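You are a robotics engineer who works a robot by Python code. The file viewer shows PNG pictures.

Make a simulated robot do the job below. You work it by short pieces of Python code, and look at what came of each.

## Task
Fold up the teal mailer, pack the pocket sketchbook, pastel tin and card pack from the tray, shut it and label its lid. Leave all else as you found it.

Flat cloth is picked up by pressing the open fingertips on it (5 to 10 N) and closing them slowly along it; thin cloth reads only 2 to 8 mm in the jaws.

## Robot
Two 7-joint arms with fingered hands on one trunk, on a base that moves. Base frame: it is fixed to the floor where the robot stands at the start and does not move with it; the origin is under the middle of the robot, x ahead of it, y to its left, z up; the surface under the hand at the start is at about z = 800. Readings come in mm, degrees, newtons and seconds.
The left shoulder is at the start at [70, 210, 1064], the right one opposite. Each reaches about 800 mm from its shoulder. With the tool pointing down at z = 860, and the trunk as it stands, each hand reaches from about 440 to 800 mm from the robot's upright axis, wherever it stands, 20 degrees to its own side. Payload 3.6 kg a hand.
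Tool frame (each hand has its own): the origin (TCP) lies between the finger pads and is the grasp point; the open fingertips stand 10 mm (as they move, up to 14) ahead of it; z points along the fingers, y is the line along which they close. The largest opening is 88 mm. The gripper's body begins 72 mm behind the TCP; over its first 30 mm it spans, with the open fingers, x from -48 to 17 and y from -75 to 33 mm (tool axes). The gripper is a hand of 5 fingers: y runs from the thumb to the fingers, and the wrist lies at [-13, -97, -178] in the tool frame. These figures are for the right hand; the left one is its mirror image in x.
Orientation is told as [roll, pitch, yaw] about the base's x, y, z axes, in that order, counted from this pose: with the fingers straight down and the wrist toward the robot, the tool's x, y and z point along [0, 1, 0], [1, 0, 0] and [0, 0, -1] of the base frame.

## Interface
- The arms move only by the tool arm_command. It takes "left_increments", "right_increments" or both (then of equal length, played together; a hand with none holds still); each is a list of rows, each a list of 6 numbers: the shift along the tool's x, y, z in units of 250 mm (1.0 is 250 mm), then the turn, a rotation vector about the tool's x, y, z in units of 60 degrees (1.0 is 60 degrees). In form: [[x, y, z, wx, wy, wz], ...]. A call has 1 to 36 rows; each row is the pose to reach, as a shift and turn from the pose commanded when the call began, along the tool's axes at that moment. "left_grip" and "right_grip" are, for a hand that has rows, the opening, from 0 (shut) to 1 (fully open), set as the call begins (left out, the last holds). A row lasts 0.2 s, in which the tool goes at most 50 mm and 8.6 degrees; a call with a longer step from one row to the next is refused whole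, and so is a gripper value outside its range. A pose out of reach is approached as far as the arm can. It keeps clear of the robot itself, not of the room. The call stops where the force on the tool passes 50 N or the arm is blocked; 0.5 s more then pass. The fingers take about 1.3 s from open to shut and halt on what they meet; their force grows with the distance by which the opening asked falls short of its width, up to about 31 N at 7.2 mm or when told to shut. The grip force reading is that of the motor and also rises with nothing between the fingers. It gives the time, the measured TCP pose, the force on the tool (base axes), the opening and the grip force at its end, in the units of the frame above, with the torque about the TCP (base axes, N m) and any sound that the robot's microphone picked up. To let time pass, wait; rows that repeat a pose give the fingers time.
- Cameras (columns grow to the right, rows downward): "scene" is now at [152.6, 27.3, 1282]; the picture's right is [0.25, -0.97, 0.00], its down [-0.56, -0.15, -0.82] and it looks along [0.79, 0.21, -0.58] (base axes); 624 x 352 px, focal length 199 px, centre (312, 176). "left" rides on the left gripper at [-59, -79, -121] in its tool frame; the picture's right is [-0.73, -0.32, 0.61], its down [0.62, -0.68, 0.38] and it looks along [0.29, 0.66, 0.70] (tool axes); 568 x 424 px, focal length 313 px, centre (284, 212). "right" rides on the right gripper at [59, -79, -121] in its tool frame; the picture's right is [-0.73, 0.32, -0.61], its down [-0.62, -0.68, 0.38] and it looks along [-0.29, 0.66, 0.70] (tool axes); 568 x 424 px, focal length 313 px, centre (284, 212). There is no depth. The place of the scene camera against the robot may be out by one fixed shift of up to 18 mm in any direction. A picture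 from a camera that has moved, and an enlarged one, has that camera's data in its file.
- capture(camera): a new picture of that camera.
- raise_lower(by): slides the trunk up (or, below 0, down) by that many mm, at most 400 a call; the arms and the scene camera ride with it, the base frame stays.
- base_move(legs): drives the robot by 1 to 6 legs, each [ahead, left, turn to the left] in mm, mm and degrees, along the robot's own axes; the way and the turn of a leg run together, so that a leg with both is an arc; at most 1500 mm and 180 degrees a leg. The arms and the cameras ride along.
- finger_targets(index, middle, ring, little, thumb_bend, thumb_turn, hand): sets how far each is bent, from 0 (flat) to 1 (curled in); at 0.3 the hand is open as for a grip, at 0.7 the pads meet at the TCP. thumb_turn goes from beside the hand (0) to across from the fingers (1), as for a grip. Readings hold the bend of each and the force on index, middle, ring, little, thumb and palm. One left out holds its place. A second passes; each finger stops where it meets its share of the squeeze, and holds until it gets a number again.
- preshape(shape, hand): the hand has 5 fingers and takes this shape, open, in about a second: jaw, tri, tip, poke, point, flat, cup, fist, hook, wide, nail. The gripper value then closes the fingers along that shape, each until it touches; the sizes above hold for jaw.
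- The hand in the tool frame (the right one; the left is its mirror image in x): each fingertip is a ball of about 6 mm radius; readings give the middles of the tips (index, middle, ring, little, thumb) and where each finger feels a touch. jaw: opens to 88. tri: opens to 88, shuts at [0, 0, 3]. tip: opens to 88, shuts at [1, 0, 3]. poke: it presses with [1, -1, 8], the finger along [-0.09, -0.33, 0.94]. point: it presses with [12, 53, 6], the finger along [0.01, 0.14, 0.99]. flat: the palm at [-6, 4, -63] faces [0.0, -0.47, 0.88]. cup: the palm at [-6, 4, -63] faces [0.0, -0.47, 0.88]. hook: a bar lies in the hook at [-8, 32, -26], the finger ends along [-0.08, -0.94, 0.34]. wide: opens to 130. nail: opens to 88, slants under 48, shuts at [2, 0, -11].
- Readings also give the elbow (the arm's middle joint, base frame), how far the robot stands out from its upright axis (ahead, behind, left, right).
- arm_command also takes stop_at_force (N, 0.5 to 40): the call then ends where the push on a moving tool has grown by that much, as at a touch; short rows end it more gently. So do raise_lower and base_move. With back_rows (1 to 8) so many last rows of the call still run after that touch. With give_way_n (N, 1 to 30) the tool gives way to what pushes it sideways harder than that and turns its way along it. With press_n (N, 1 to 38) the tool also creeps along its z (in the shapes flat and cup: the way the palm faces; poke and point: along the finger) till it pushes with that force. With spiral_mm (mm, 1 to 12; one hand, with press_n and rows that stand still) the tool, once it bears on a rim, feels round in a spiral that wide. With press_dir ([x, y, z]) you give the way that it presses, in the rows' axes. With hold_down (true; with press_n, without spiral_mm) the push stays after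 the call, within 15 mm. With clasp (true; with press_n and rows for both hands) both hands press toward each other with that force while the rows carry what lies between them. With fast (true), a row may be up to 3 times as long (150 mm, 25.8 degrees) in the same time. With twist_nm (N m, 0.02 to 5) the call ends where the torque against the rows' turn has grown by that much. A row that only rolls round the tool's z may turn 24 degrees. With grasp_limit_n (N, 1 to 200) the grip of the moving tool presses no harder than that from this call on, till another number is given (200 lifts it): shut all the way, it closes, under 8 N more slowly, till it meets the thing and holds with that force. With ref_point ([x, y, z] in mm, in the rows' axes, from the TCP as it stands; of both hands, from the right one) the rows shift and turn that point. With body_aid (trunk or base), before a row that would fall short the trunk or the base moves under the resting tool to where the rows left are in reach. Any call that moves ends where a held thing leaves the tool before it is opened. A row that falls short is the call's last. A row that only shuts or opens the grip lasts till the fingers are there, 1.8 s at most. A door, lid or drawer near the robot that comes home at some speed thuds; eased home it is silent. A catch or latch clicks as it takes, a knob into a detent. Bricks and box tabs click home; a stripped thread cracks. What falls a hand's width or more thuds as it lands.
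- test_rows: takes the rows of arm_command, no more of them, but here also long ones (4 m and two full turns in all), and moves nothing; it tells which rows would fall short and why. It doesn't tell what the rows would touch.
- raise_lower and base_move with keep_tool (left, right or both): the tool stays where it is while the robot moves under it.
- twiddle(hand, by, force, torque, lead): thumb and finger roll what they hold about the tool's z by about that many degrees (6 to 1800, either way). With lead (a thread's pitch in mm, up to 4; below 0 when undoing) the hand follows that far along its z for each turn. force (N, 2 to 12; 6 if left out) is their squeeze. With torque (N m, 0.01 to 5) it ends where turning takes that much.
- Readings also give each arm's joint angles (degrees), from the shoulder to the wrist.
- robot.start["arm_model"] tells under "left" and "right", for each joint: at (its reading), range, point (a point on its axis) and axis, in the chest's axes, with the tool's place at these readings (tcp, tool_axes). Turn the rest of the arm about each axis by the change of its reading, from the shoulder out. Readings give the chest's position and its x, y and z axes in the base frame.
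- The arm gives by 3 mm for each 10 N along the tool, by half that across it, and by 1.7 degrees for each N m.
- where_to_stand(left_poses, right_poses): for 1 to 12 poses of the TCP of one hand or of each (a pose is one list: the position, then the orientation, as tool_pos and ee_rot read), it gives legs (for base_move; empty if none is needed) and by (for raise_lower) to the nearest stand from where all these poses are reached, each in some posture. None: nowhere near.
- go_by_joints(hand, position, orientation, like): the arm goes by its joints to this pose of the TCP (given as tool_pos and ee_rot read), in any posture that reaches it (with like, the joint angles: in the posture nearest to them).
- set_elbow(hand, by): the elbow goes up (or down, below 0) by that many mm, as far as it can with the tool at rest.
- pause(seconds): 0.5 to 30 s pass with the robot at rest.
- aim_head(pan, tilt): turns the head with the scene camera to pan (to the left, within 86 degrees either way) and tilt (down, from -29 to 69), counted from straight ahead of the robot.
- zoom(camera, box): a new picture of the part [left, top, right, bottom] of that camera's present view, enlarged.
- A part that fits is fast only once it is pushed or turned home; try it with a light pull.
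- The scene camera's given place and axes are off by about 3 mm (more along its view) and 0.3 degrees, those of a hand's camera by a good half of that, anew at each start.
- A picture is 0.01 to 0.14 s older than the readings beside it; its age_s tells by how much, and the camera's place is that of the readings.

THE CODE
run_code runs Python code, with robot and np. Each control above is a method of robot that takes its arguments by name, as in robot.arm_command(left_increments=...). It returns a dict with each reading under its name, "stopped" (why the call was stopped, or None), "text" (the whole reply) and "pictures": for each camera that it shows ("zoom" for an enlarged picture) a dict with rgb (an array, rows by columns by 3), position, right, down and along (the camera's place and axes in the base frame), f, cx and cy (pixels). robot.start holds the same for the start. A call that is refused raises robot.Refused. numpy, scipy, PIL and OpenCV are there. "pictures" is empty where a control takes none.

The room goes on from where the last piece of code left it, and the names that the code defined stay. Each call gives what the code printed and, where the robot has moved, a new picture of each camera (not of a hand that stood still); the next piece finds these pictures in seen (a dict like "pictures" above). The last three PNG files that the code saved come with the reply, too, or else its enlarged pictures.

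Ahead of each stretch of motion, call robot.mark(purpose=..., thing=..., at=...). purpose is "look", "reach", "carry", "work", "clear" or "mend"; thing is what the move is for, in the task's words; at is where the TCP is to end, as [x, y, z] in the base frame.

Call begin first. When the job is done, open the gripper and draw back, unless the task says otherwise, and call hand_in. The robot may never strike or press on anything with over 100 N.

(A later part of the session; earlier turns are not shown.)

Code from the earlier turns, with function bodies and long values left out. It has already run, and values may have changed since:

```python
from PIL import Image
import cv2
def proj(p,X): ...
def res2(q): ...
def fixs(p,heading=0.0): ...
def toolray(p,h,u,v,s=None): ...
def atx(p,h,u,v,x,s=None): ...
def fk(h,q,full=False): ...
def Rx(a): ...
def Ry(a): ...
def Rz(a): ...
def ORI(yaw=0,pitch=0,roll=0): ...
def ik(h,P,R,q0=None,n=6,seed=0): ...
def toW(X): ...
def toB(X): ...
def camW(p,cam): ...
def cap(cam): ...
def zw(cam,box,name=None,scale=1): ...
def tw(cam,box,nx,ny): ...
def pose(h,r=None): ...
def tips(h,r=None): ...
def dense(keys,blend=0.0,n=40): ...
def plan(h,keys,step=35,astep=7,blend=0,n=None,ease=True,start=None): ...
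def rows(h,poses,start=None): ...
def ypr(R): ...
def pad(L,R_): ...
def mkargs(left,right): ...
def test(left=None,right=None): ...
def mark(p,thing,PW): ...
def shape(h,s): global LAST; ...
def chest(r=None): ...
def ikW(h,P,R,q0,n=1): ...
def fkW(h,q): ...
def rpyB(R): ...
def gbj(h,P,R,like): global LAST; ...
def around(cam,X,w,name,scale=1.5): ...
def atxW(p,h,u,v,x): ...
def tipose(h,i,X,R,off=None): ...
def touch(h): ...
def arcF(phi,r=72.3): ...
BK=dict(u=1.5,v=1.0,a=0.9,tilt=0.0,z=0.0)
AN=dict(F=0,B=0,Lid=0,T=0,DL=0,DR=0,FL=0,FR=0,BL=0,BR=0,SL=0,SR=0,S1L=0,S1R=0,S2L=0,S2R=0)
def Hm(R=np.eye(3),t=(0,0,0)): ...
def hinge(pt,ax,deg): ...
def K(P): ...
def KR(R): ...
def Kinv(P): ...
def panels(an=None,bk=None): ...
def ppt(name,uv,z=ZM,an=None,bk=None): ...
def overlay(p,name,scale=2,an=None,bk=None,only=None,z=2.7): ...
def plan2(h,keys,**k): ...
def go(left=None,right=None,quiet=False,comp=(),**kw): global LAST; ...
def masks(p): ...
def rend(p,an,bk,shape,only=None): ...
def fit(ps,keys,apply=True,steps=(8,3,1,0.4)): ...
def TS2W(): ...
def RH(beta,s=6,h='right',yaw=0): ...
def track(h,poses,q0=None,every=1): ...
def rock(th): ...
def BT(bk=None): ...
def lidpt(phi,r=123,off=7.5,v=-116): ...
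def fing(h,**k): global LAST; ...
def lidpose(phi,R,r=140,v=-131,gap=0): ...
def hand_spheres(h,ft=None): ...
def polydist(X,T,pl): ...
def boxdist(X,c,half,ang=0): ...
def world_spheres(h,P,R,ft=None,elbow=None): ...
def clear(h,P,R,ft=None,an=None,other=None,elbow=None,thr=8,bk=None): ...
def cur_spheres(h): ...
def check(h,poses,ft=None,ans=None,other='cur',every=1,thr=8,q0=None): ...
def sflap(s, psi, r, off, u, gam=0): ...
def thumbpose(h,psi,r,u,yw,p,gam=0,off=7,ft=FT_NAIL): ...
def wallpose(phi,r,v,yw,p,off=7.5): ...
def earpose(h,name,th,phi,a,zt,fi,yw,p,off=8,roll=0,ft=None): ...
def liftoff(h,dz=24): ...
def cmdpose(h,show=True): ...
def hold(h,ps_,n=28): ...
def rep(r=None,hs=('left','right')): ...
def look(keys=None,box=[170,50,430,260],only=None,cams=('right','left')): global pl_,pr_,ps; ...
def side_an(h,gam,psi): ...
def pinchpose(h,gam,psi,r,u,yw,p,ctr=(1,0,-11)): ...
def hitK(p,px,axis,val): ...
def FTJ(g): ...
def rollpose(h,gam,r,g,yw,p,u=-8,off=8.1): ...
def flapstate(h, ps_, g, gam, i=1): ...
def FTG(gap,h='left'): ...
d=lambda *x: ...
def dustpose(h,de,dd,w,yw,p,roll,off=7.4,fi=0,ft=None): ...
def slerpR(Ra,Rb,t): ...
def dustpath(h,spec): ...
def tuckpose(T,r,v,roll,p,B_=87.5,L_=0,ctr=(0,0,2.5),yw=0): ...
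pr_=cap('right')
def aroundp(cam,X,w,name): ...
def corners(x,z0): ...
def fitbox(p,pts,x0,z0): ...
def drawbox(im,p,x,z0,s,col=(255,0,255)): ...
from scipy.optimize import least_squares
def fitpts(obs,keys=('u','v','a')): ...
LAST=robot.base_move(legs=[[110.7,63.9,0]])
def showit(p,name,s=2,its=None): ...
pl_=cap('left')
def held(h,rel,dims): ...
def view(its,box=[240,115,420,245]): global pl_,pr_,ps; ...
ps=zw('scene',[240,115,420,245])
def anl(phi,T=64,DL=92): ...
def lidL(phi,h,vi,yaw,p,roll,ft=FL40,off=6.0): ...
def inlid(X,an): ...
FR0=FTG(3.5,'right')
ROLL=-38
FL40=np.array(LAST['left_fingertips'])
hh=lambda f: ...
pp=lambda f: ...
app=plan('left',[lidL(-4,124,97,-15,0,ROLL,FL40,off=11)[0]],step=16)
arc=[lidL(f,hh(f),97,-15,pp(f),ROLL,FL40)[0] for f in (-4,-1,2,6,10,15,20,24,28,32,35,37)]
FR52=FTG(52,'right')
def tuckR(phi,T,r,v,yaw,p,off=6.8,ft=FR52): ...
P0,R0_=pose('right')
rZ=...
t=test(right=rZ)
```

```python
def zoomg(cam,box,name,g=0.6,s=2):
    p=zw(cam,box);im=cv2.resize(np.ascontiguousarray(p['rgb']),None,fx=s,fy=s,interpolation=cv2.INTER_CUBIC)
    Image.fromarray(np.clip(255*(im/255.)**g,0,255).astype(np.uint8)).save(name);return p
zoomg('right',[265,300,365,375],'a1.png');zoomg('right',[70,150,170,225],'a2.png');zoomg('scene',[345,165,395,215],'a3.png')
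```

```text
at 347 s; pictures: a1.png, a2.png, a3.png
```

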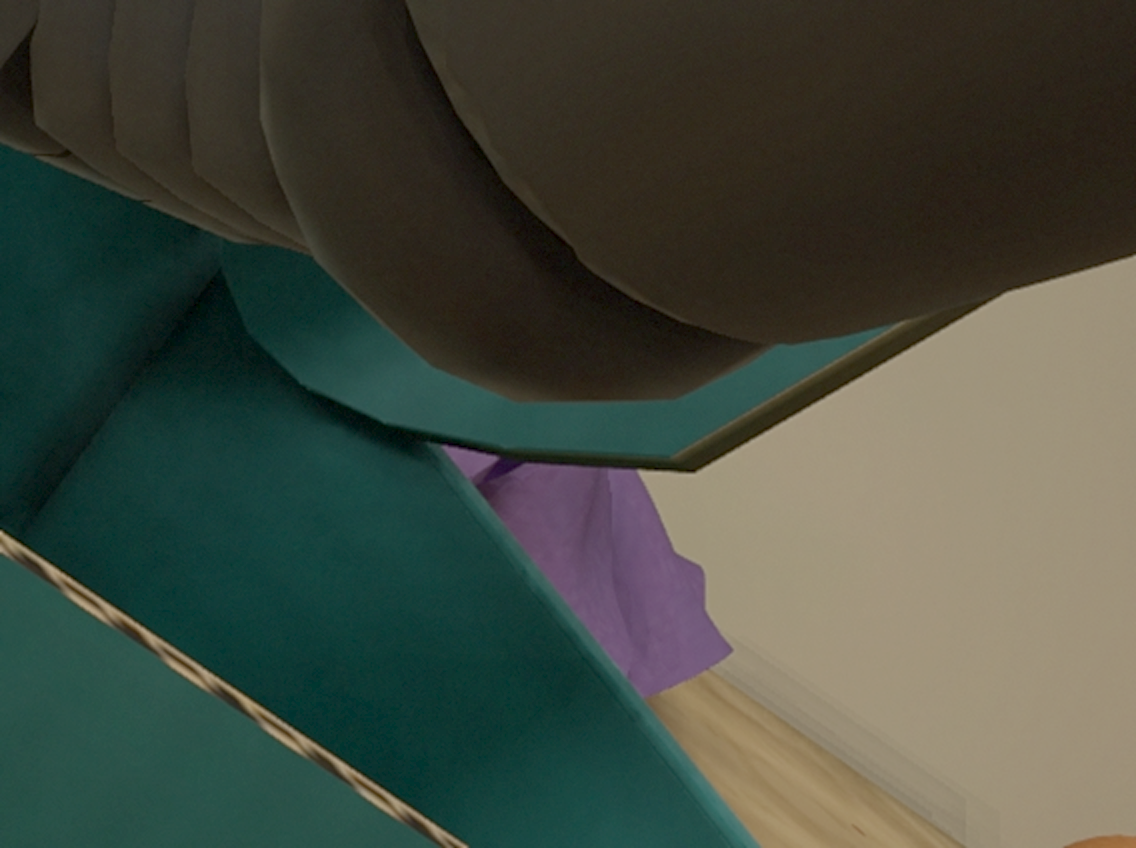

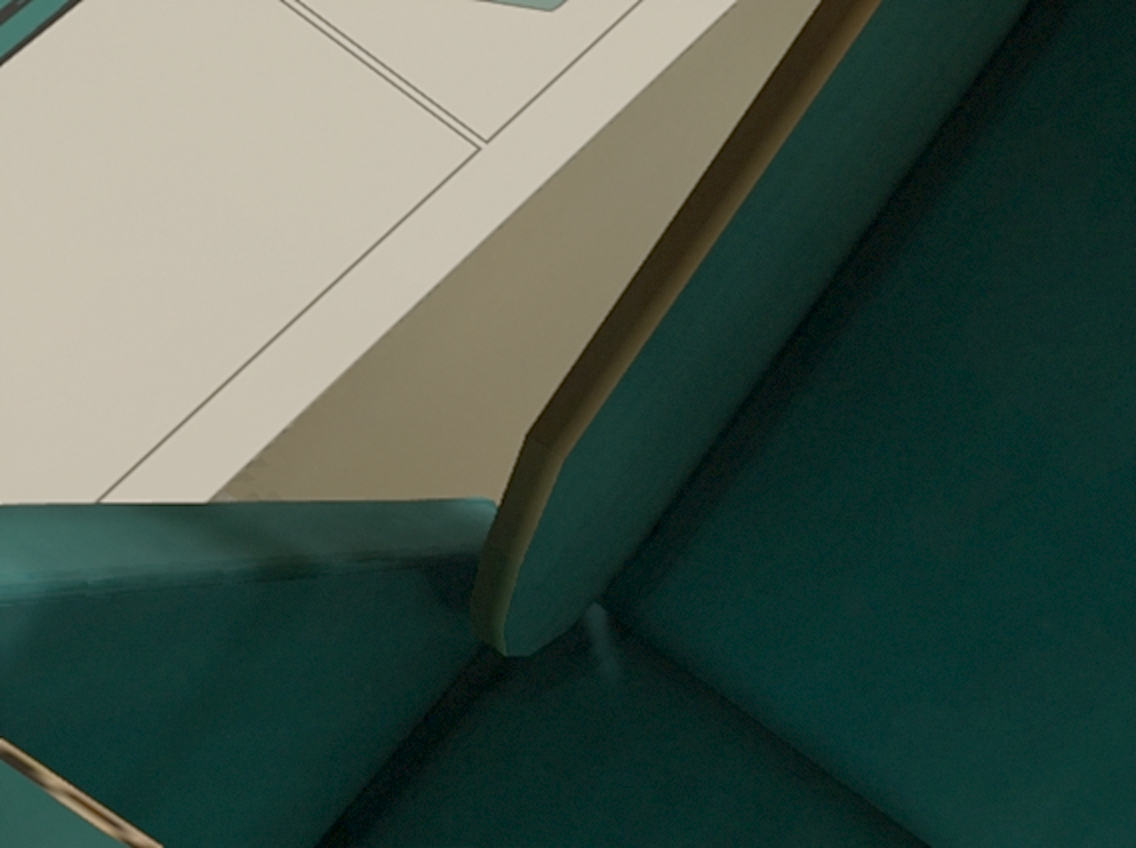

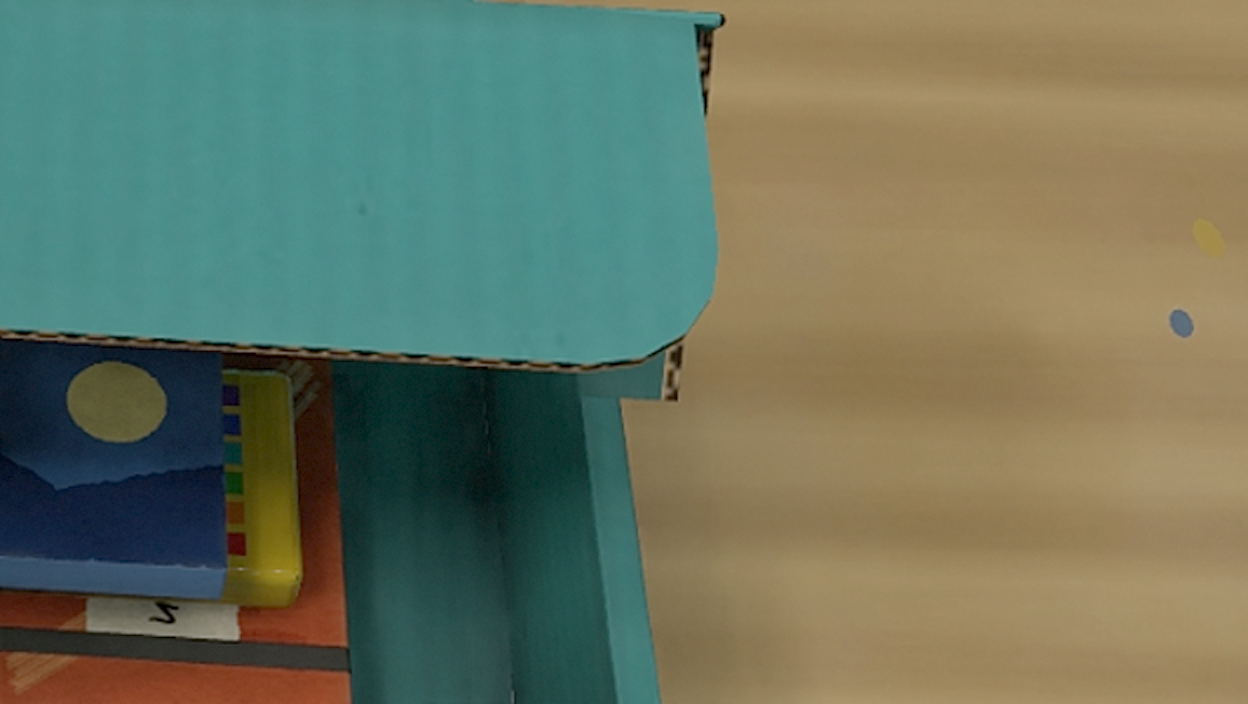

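```python
yy=lambda f: np.interp(f,[37,44,57,66,90],[-15,-17,-31,-38,-38]);hh=lambda f: np.interp(f,[37,57,70,90],[109,90,84,84]);pp=lambda f: np.interp(f,[37,45,57,70,90],[17.5,21,25,26,26])
fs=[39,43,47,51,55,58,59]
sL=[lidL(f,hh(f),97,yy(f),pp(f),ROLL,FL40) for f in fs]
AN.update(T=62)
pc=tuckR(57,62,46,8,2,52,off=18)[0]
rP=plan('right',[(K((-140,10,135)),KR(ORI(2,55,0))),(K((-128,9,170)),KR(ORI(2,53,0))),pc],step=13,astep=6,blend=15)
print(len(rP))
a,b=pad([s[0] for s in sL],list(rP));ans=[anl(min(f,58)-1,T=62) for f in fs+[59]*20]
check('left',a,ft=FL40,ans=ans,other=None,thr=3)
check('right',b,ft=FR52,ans=ans,other=None,thr=20)
t=test(left=a,right=b)
```

```text
9
0 [-33. 178. 154.] q [ 55  60 -70 124  50 -29  58]  ['Lid-tip0 -2', 'Lid-tip1 -1', 'DL-tip4 -4', 'DL-tip1 0']
1 [-36. 179. 146.] q [ 41  58 -56 124  53 -32  47]  ['Lid-tip0 -2', 'Lid-tip1 -1', 'DL-tip4 -3', 'DL-tip1 0']
2 [-37. 181. 139.] q [ 40  58 -55 122  58 -31  38]  ['Lid-tip0 -2', 'Lid-tip1 -1', 'DL-tip4 -0', 'DL-tip1 1']
3 [-38. 182. 131.] q [ 40  57 -55 120  66 -30  26]  ['Lid-tip0 -1', 'Lid-tip1 -1', 'DL-tip1 1']
4 [-38. 184. 124.] q [ 40  56 -55 118  74 -31  15]  ['Lid-tip0 -1', 'Lid-tip1 -0', 'DL-tip1 2']
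5 [-38. 185. 119.] q [ 40  56 -54 116  78 -32   8]  ['Lid-tip0 -1', 'Lid-tip1 -0', 'DL-tip1 2']
6 [-38. 185. 118.] q [ 40  56 -54 116  80 -33   6]  ['Lid-tip0 -3', 'Lid-tip1 -2', 'Lid-tip2 3', 'DL-tip1 1']
7 [-38. 185. 118.] q [ 40  56 -54 116  80 -33   6]  ['Lid-tip0 -3', 'Lid-tip1 -2', 'Lid-tip2 3', 'DL-tip1 1']
8 [-38. 185. 118.] q [ 40  56 -54 116  80 -33   6]  ['Lid-tip0 -3', 'Lid-tip1 -2', 'Lid-tip2 3', 'DL-tip1 1']
0 [-170.   88.  122.] q [-25  10 -55 131 -94 -53  68]  []
1 [-172.   87.  135.] q [-25   9 -56 134 -93 -53  65]  []
2 [-170.   86.  147.] q [-25   8 -56 136 -90 -53  60]  ['T-tip0 14', 'T-tip1 15', 'T-tip2 17']
3 [-166.   86.  159.] q [-24   6 -56 138 -87 -54  55]  []
4 [-158.   85.  169.] q [-23   5 -56 139 -83 -54  51]  []
5 [-146.   84.  173.] q [-21   4 -54 139 -79 -54  48]  []
6 [-134.   83.  176.] q [-19   3 -53 139 -76 -54  45]  ['T-tip4 17']
7 [-122.   82.  178.] q [-16   2 -51 139 -72 -55  43]  ['T-tip4 13']
8 [-116.   81.  179.] q [-15   1 -50 138 -71 -55  43]  ['T-tip4 11', 'T-th 20']
TEST right hand would fall short: row 3, 4, 5, 6, 7, 8, 9 (row 3: the arm would meet the robot's body; short by 8.0 mm and 0.0 degrees; another posture of the arm reaches the last pose; with body_aid the robot looks for a place from which the rows are in reach)
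left fingertips at the last pose, as now bent (base frame): [[646.0, 350.0, 926.0], [658.0, 356.0, 921.0], [670.0, 363.0, 918.0], [683.0, 372.0, 924.0], [621.0, 392.0, 905.0]]
right fingertips at the last pose, as now bent (base frame): [[541.0, 299.0, 984.0], [537.0, 286.0, 984.0], [532.0, 273.0, 986.0], [521.0, 263.0, 993.0], [529.0, 297.0, 971.0]]
at 347 s; pictures: scene
```

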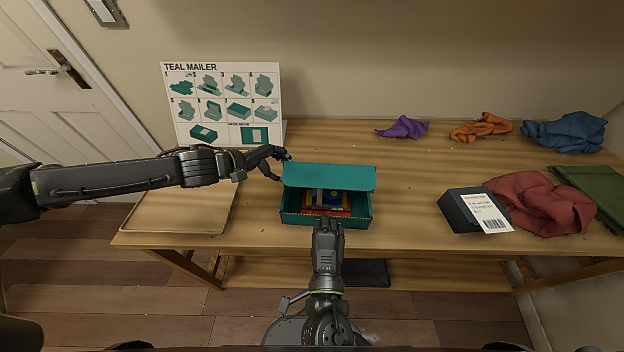

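```python
def quiet_test(left=None,right=None):
    t=robot.test_rows(**mkargs(left,right));return t['text'].split('\n')[0][:200]
for yaw,p in ((10,52),(18,50),(10,42),(2,42),(25,45),(-8,45)):
    pc=tuckR(57,62,46,8,yaw,p,off=18)[0]
    rP=plan('right',[(K((-136,10,135)),KR(ORI((yaw+2)/2,(55+p)/2,0))),(K((-122,9,170)),KR(ORI(yaw,p,0))),pc],step=13,astep=6,blend=15)
    rest=[tuckR(57,T,46,8,yaw,p)[0] for T in (62,85,110)]+[tuckR(70,110,39,8,yaw,p)[0]]
    print(yaw,p,quiet_test(right=rP+rest))
print(LAST['right_elbow'],toW(LAST['right_elbow']))
```

```text
10 52 right hand would fall short: row 3, 4, 5, 6, 7, 8, 9, 10 (row 3: the arm would meet the robot's body; short by 10.0 mm and 2.0 degrees; another posture of the arm reaches the last pose; with body_aid 
18 50 right hand would fall short: row 3, 4, 5, 6, 7, 8, 9, 10 (row 3: the arm would meet the robot's body; short by 12.0 mm and 4.0 degrees; another posture of the arm reaches the last pose; with body_aid 
10 42 right hand would fall short: row 2, 3, 4, 5, 6, 7, 8, 9, 10, 11 (row 2: the arm would meet the robot's body; short by 8.0 mm and 3.0 degrees; another posture of the arm reaches the last pose; with bod
2 42 right hand would fall short: row 2, 3, 4, 5, 6, 7, 8, 9, 10, 11 (row 2: the arm would meet the robot's body; short by 8.0 mm and 2.0 degrees; another posture of the arm reaches the last pose; with bod
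25 45 right hand would fall short: row 3, 4, 5, 6, 7, 8, 9, 10, 11, 12 (row 3: the arm would meet the robot's body; short by 9.0 mm and 5.0 degrees; another posture of the arm reaches the last pose; with bo
-8 45 right hand would fall short: row 2, 3, 4, 5, 6, 7, 8, 9, 10, 11 (row 2: the arm would meet the robot's body; short by 6.0 mm and 2.0 degrees; another posture of the arm reaches the last pose; with bod
[72.0, 168.7, 873.6] [-531.6683745  -157.29654177   73.6       ]
at 347 s; pictures: scene
```

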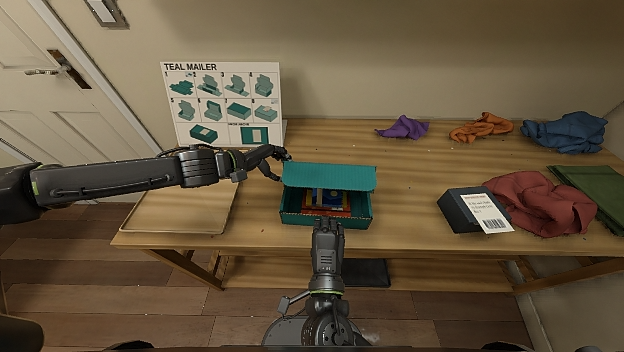

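```python
pc=tuckR(57,62,46,8,2,52,off=18)[0]
mark('reach','teal mailer tuck flap',pc[0])
LAST=robot.base_move(legs=[[-90,0,0]],keep_tool='both');rep()
print(toW(LAST['chest position']))
look(box=[235,105,415,235])
```

```text
t 349.6 stopped: None
  left P [-31.9 179.4 156.7] ypr [-19.1  17.3 -33.5] F [ 0.5 -0.5  1.3] gap 40.2 ff [0.8, 0.0, 0.0, 0.0, 0.2, 0.0] q [  97   48 -117  103   49   -6   79]
  right P [-168.4   87.8  117.1] ypr [-1.8 55.   0.2] F [-0.2  0.3  0.2] gap 4.9 ff [0.0, 0.1, 0.0, 0.0, 0.0, 0.1] q [ -9   8 -49 124 -77 -53  64]
[-594.95866047   97.58009447  363.        ]
at 350 s; pictures: scene, z1.png, z2.png, z3.png
```

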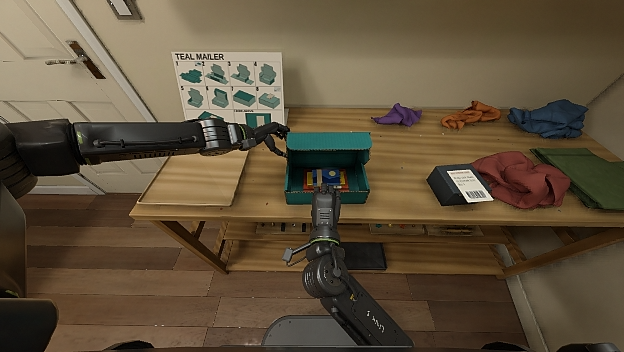

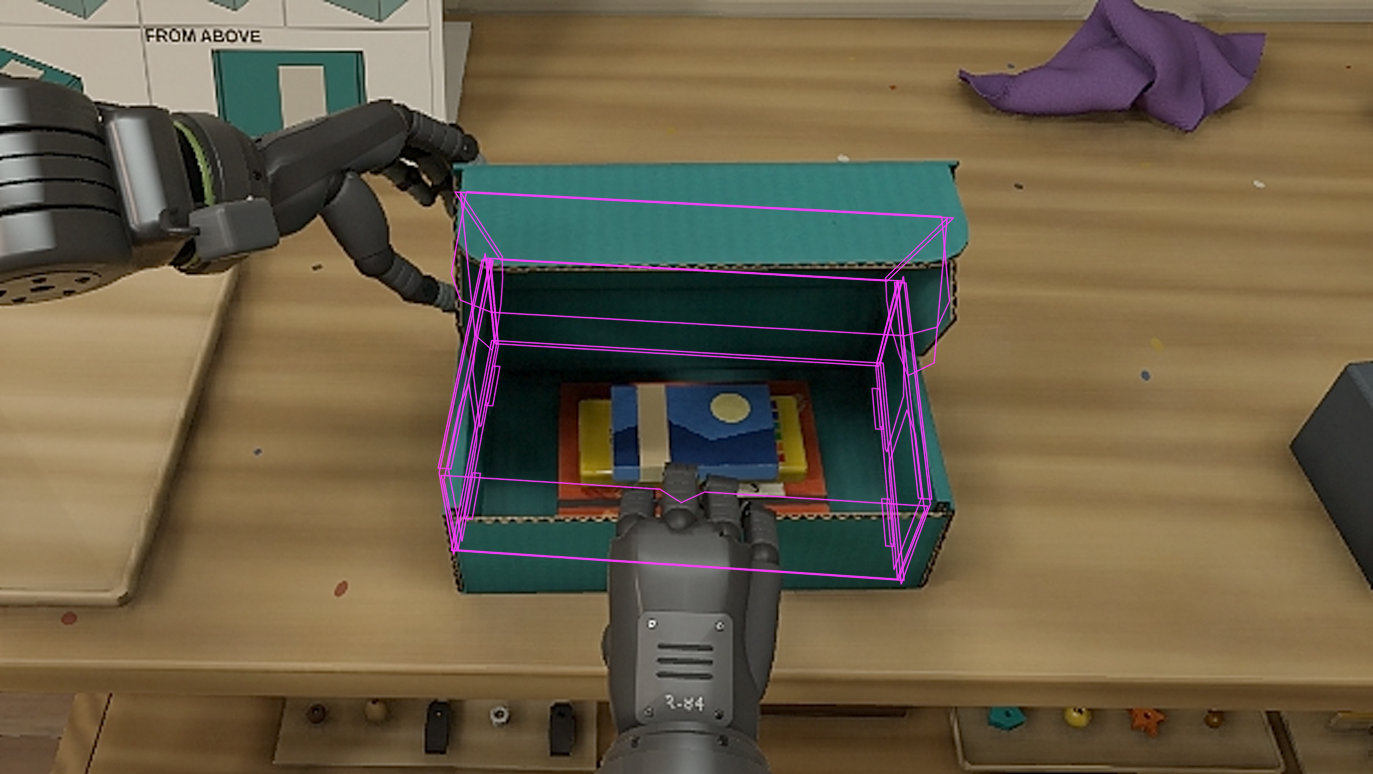

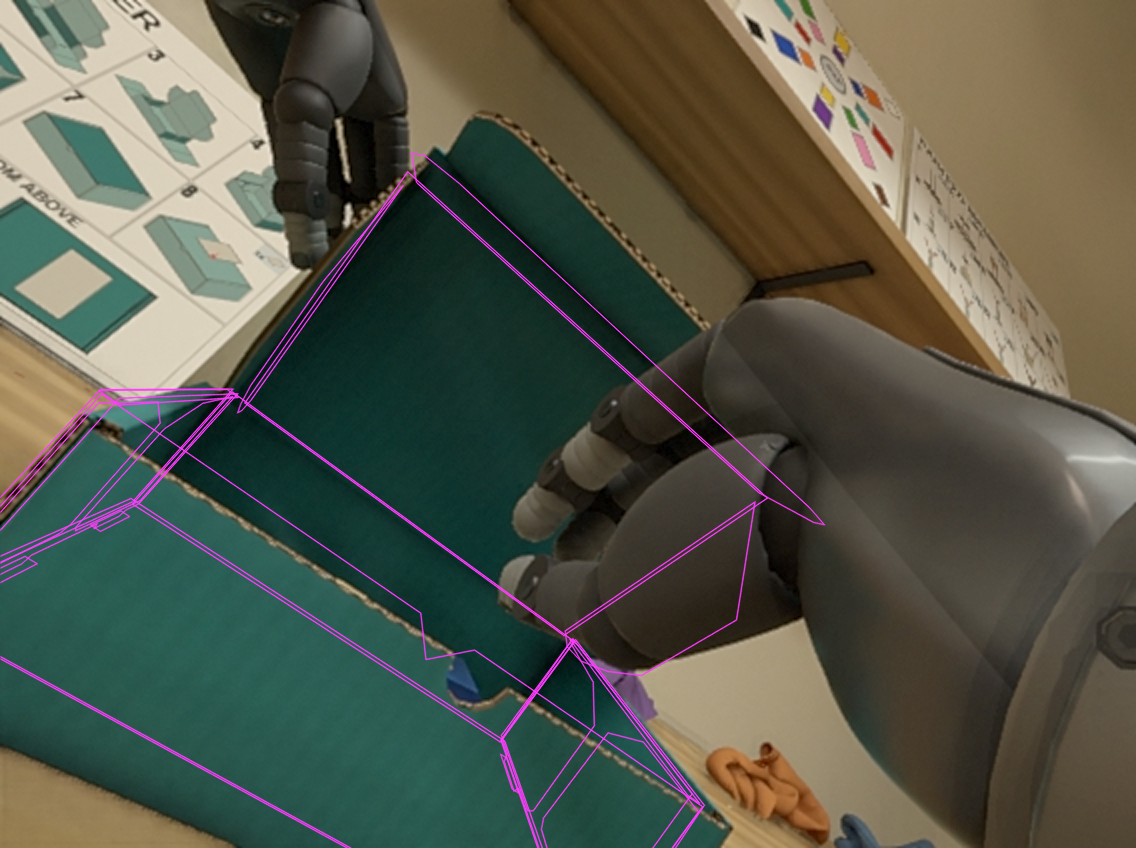

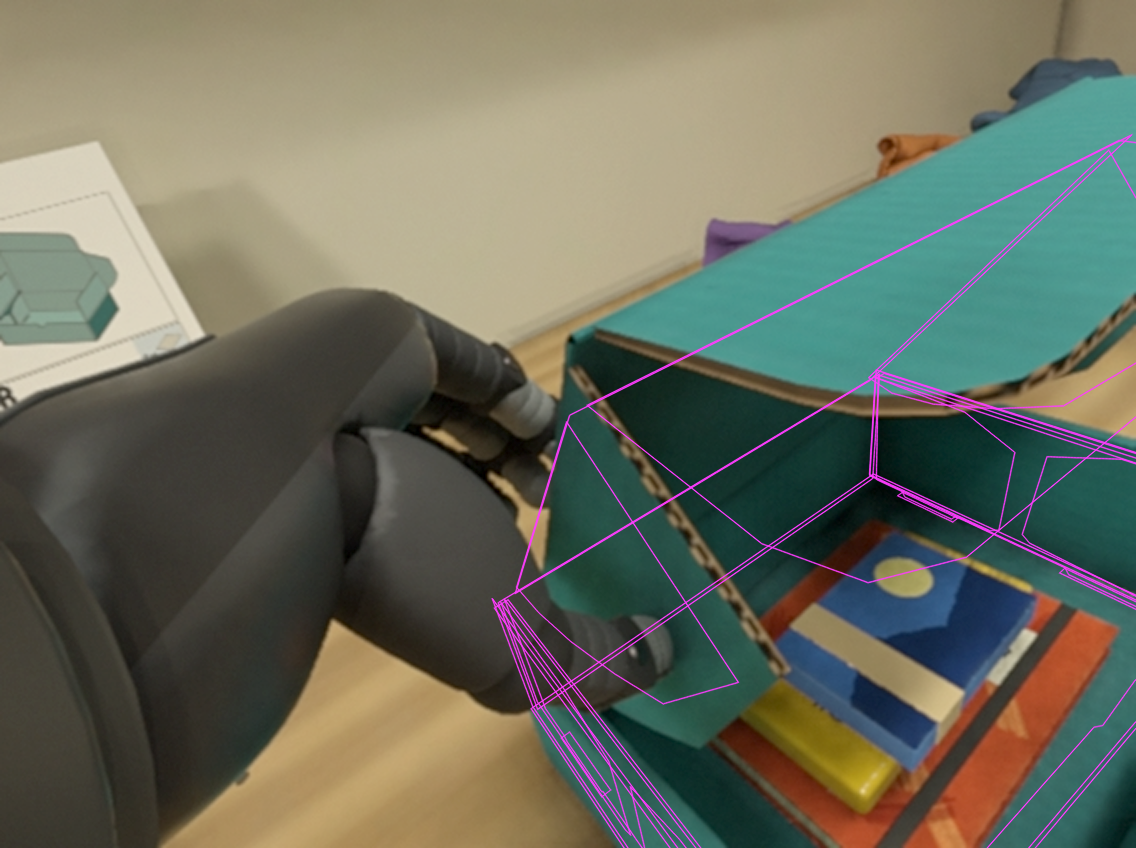

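```python
def fitall(obs,bkeys=('u','v','a'),akeys=()):
    x0=np.array([BK[k] for k in bkeys]+[AN[k] for k in akeys],float)
    def res(x):
        for k,xx in zip(bkeys,x): BK[k]=float(xx)
        for k,xx in zip(akeys,x[len(bkeys):]): AN[k]=float(xx)
        r=[]
        for p,X,px in obs:
            Xw=ppt(*X) if isinstance(X[0],str) else K(X)
            dist=(Xw-p['position'])@p['along']
            r+=list((proj(p,Xw)-np.array(px))/p['f']*dist)
        return r
    s=least_squares(res,x0);r=res(s.x);print({k:round(BK[k],1) for k in bkeys},{k:round(AN[k],1) for k in akeys},np.round(r,1))
S=lambda x,y:(x/2.2,y/2.2);Hf=lambda x,y:(x/2,y/2)
fitall([(ps,(-80,124,0),S(458,591)),(ps,(-80,-124,0),S(922,587)),(ps,(-81,124,75),S(444,511)),(ps,(-81,-124,75),S(954,507)),
 (ps,('Lid',(305.5,112),0),S(453,164)),(ps,('Lid',(305.5,-112),0),S(959,162)),(pl_,('Lid',(305.5,112),0),Hf(567,340)),(pr_,(-81,-124,75),Hf(733,828)),(pr_,(-81,124,75),Hf(87,418)),
 (ps,('T',(372.5,0),1.35),S(720,265))],akeys=('Lid','T'))
AN['DL']=95
overlay(ps,'z1.png',2.2);overlay(pr_,'z2.png',2);overlay(pl_,'z3.png',2)
print([inlid(x,AN).round(1) for x in tips('left')])
```

```text
{'u': -47.9, 'v': 66.4, 'a': 1.3} {'Lid': 26.6, 'T': 61.0} [ 1.2  0.5  0.6  0.9  0.8  0.7  0.8  1.1  1.7  0.2 -0.2  0.3 -1.4  0.9
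 -1.4 -1.6 -0.1 -2.3 -0.4 -0. ]
[array([98.4, 99.3, -5.1]), array([ 89.2, 108.9,  -8.2]), array([ 81.5, 120.4, -12. ]), array([ 81.3, 135.2, -19. ]), array([102.3, 120.2,  43.3])]
at 350 s; pictures: z1.png, z2.png, z3.png
```

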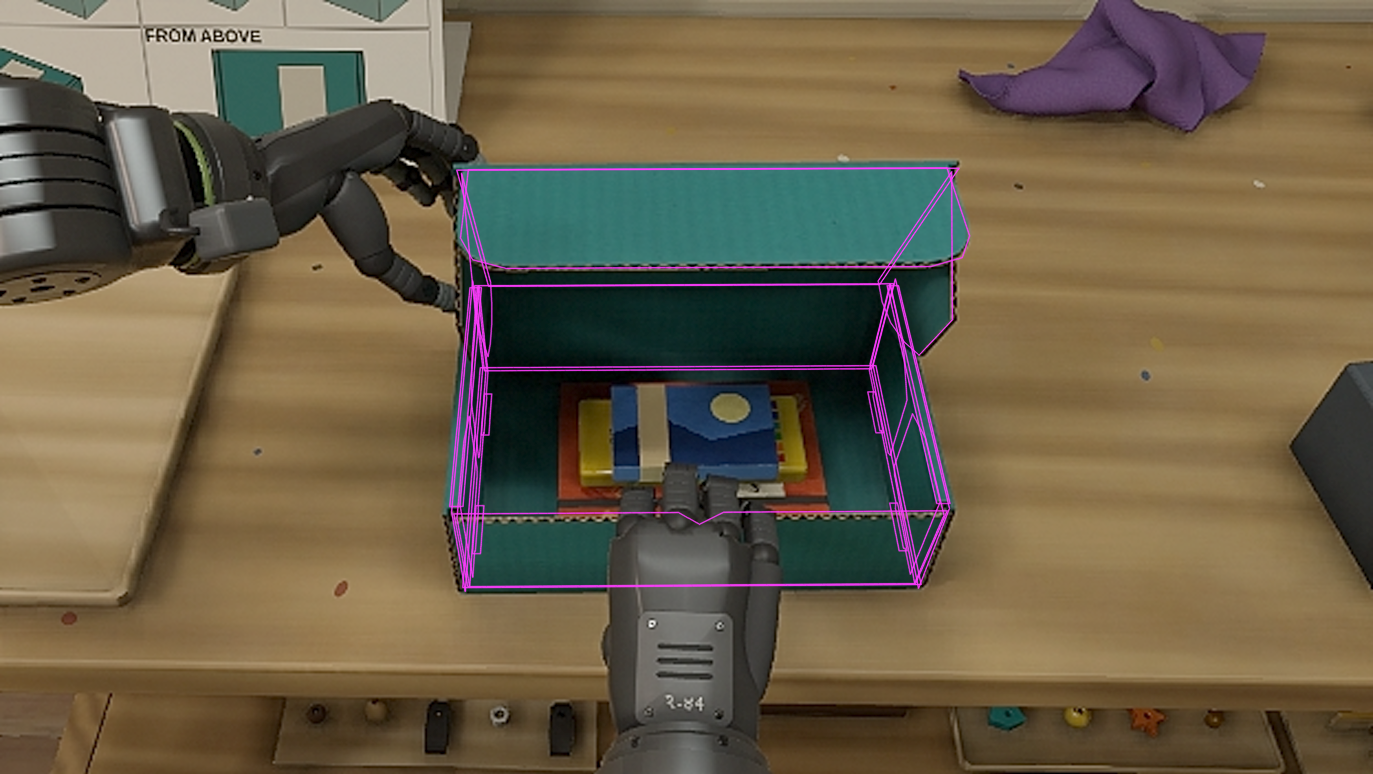

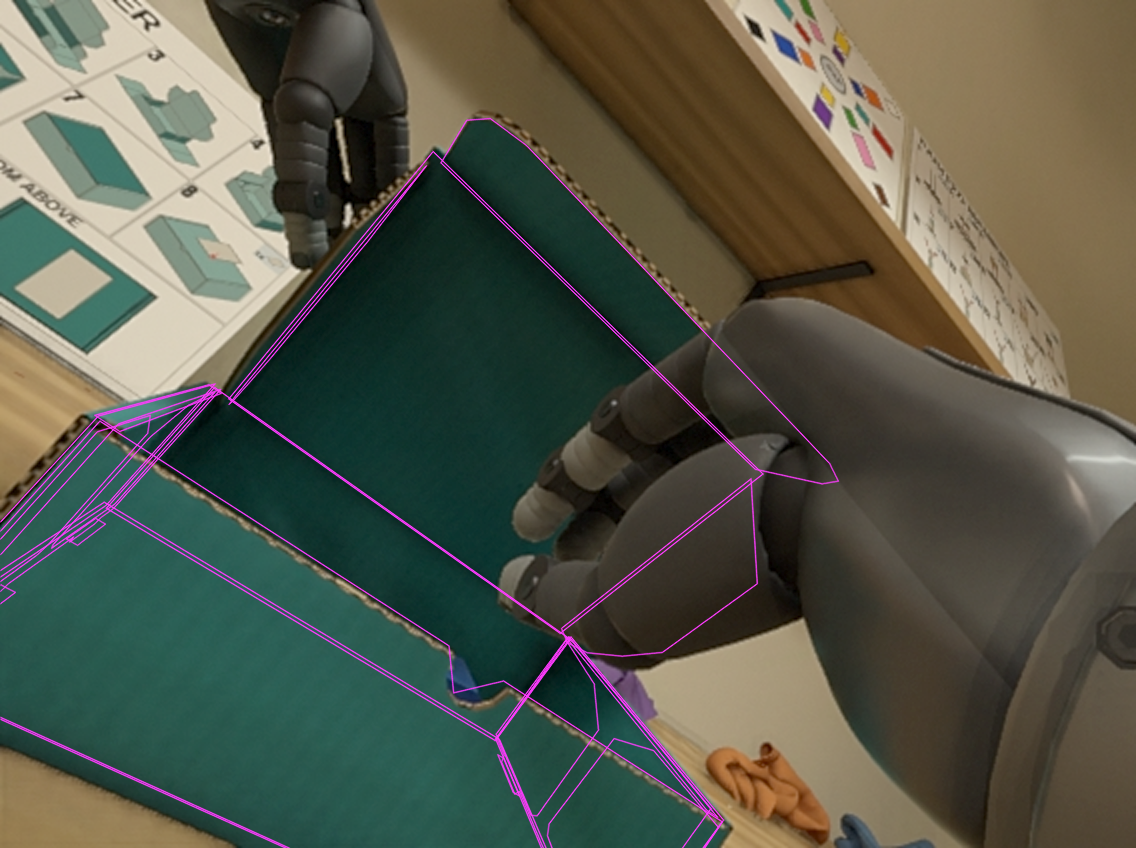

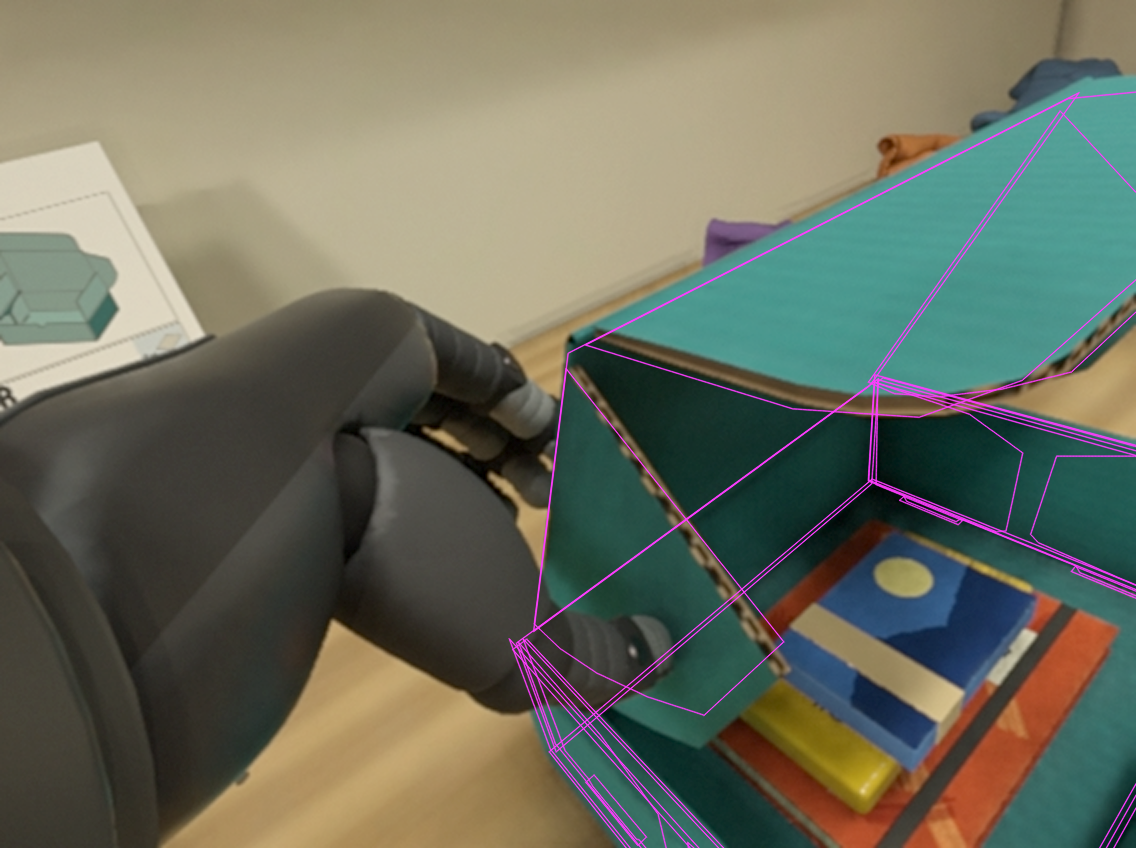

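```python
P0,R0_=pose('left');Rrel=KR(np.eye(3)).T@R0_
from scipy.optimize import least_squares as ls_
s=ls_(lambda x:(Ry(-x[1])@ORI(x[0],0,x[2])-Rrel).ravel(),[-15,17,-38]);print(s.x)
yy=lambda f: np.interp(f,[26,40,46,57,66,90],[-19,-18,-20,-31,-38,-38]);hh=lambda f: np.interp(f,[26,40,57,70,90],[98,90,84,82,82]);pp=lambda f: np.interp(f,[26,40,57,70,90],[17.5,18,22,23,23]);rr=lambda f: np.interp(f,[26,45,57],[-38,-30,-26])
vv=lambda f: np.interp(f,[26,30,46,57],[98,95,95,97])
LL=lambda f: lidL(f,hh(f),vv(f),yy(f),pp(f),rr(f),FL40)
fs=[28,31,35,39,43,47,51,55,58,59]
sL=[LL(f) for f in fs]
for (P,R),an in sL: print(inlid(P+R@FL40[4],an).round(0),end=';')
print()
pc=tuckR(57,61,46,8,2,52,off=18)[0]
rP=plan('right',[(K((-142,14,125)),KR(ORI(0,55,0))),(K((-140,10,150)),KR(ORI(2,55,0))),(K((-124,9,173)),KR(ORI(2,53,0))),pc],step=11,astep=6,blend=12)
print(len(rP))
a,b=pad([s[0] for s in sL],list(rP));ans=[anl(min(f,58)-1,T=61) for f in fs+[59]*20]
check('left',a,ft=FL40,ans=ans,other=None,thr=3)
check('right',b,ft=FR52,ans=ans,other=None,thr=20)
print(quiet_test(left=a,right=b))
rest=[tuckR(57,T,46,8,2,52+3*(T-61)/49)[0] for T in (61,85,110)]+[tuckR(70,110,39,8,2,55)[0]]
print(quiet_test(left=a+[a[-1]]*3+[LL(71)[0]],right=b+rest))
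```

```text
[-19.41355402  18.37902492 -39.80188879]
[103. 117.  40.];[104. 115.  40.];[105. 115.  39.];[105. 115.  38.];[106. 116.  37.];[107. 118.  35.];[107. 122.  32.];[107. 126.  30.];[107. 128.  27.];[107. 129.  27.];
12
0 [-32. 178. 156.] q [ 81  51 -96 104  63 -19  55]  ['Lid-tip0 -1', 'Lid-tip1 1', 'DL-tip4 -2', 'DL-tip1 3']
1 [-36. 176. 152.] q [ 63  50 -73 105  61 -30  47]  ['Lid-tip0 -1', 'Lid-tip1 1', 'DL-tip4 -3']
2 [-40. 176. 147.] q [ 56  48 -64 107  56 -36  45]  ['Lid-tip0 -1', 'Lid-tip1 0', 'DL-tip4 -3', 'DL-tip1 3']
3 [-45. 176. 142.] q [ 55  48 -64 109  52 -37  48]  ['Lid-tip0 -1', 'Lid-tip1 0', 'DL-tip4 -4', 'DL-tip1 2', 'DL-th 3']
4 [-48. 176. 137.] q [ 54  49 -65 110  49 -38  49]  ['Lid-tip0 -1', 'Lid-tip1 -0', 'DL-tip4 -3', 'DL-tip1 2']
5 [-51. 177. 132.] q [ 54  49 -65 110  48 -38  47]  ['Lid-tip0 -1', 'Lid-tip1 0', 'DL-tip4 -1', 'DL-tip1 2']
6 [-54. 179. 127.] q [ 54  49 -65 110  51 -37  40]  ['Lid-tip0 -1', 'Lid-tip1 1', 'DL-tip1 2', 'DL-tip4 3']
7 [-55. 181. 122.] q [ 54  49 -65 109  54 -37  33]  ['Lid-tip0 -1', 'Lid-tip1 1', 'DL-tip1 3']
8 [-57. 182. 118.] q [ 54  49 -65 108  57 -37  28]  ['Lid-tip0 -1', 'Lid-tip1 1', 'DL-tip1 3']
9 [-57. 183. 117.] q [ 54  49 -65 108  58 -37  26]  ['Lid-tip0 -3', 'Lid-tip1 0', 'DL-tip1 2']
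10 [-57. 183. 117.] q [ 54  49 -65 108  58 -37  26]  ['Lid-tip0 -3', 'Lid-tip1 0', 'DL-tip1 2']
11 [-57. 183. 117.] q [ 54  49 -65 108  58 -37  26]  ['Lid-tip0 -3', 'Lid-tip1 0', 'DL-tip1 2']
0 [-173.   85.  119.] q [-11   7 -47 125 -77 -51  63]  []
1 [-182.   81.  122.] q [-13   9 -47 128 -76 -50  62]  []
2 [-188.   77.  130.] q [-14  10 -47 130 -74 -49  60]  []
3 [-189.   75.  140.] q [-13  10 -47 133 -71 -49  57]  []
4 [-186.   74.  150.] q [-13  10 -46 134 -68 -49  53]  []
5 [-181.   73.  160.] q [-11   9 -45 136 -64 -50  49]  ['T-tip0 20']
6 [-175.   73.  168.] q [-10   8 -45 136 -60 -51  45]  []
7 [-166.   73.  173.] q [ -8   6 -44 136 -57 -52  42]  []
8 [-156.   73.  176.] q [ -6   6 -43 135 -54 -53  41]  ['T-tip4 19']
9 [-145.   73.  178.] q [ -4   5 -42 134 -52 -53  40]  ['T-tip4 16']
10 [-135.   72.  179.] q [ -2   5 -41 133 -50 -54  39]  ['T-tip4 13']
11 [-130.   72.  180.] q [ -1   5 -40 132 -49 -54  39]  ['T-tip4 11', 'T-th 20']
every row is in reach
every row is in reach
at 350 s; pictures: scene
```

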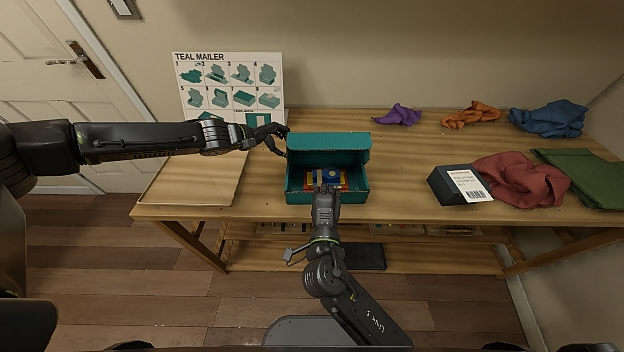

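```python
mark('work','teal mailer lid',a[-1][0])
go(left=a,right=b,right_grip=0.59,comp=['left','right'])
print(LAST.get('left_touch'),LAST['right_fingertips'])
AN.update(Lid=57.5,DL=89)
look(box=[235,105,415,235])
```

```text
cmd offset left [ 0.1 -0.3  0.3]
cmd offset right [-0.4 -0.4 -0.6]
t 352.3 stopped: None
  left P [-56.2 180.1 118.4] ypr [-33.3  18.7 -13.6] F [ 1.8 -0.2  2.5] gap 40.2 ff [3.1, 0.0, 0.0, 0.1, 0.0, 0.1] q [  94   49 -116  109   36  -16   70]
  right P [-130.6   72.3  181. ] ypr [ 3.3 52.3  0. ] F [-0.4 -0.1  0.3] gap 50.0 ff [0.1, 0.1, 0.1, 0.0, 0.0, 0.1] q [  6  12 -47 133 -50 -62  47]
[[-6.2, 24.7, 6.6], None, None, None, None] [[5.2, 31.5, 2.4], [-9.3, 32.0, 2.8], [-22.6, 31.8, 1.5], [-35.3, 34.8, -10.6], [0.3, -32.0, 1.8]]
at 352 s; pictures: scene, right, left, z1.png, z2.png, z3.png
```

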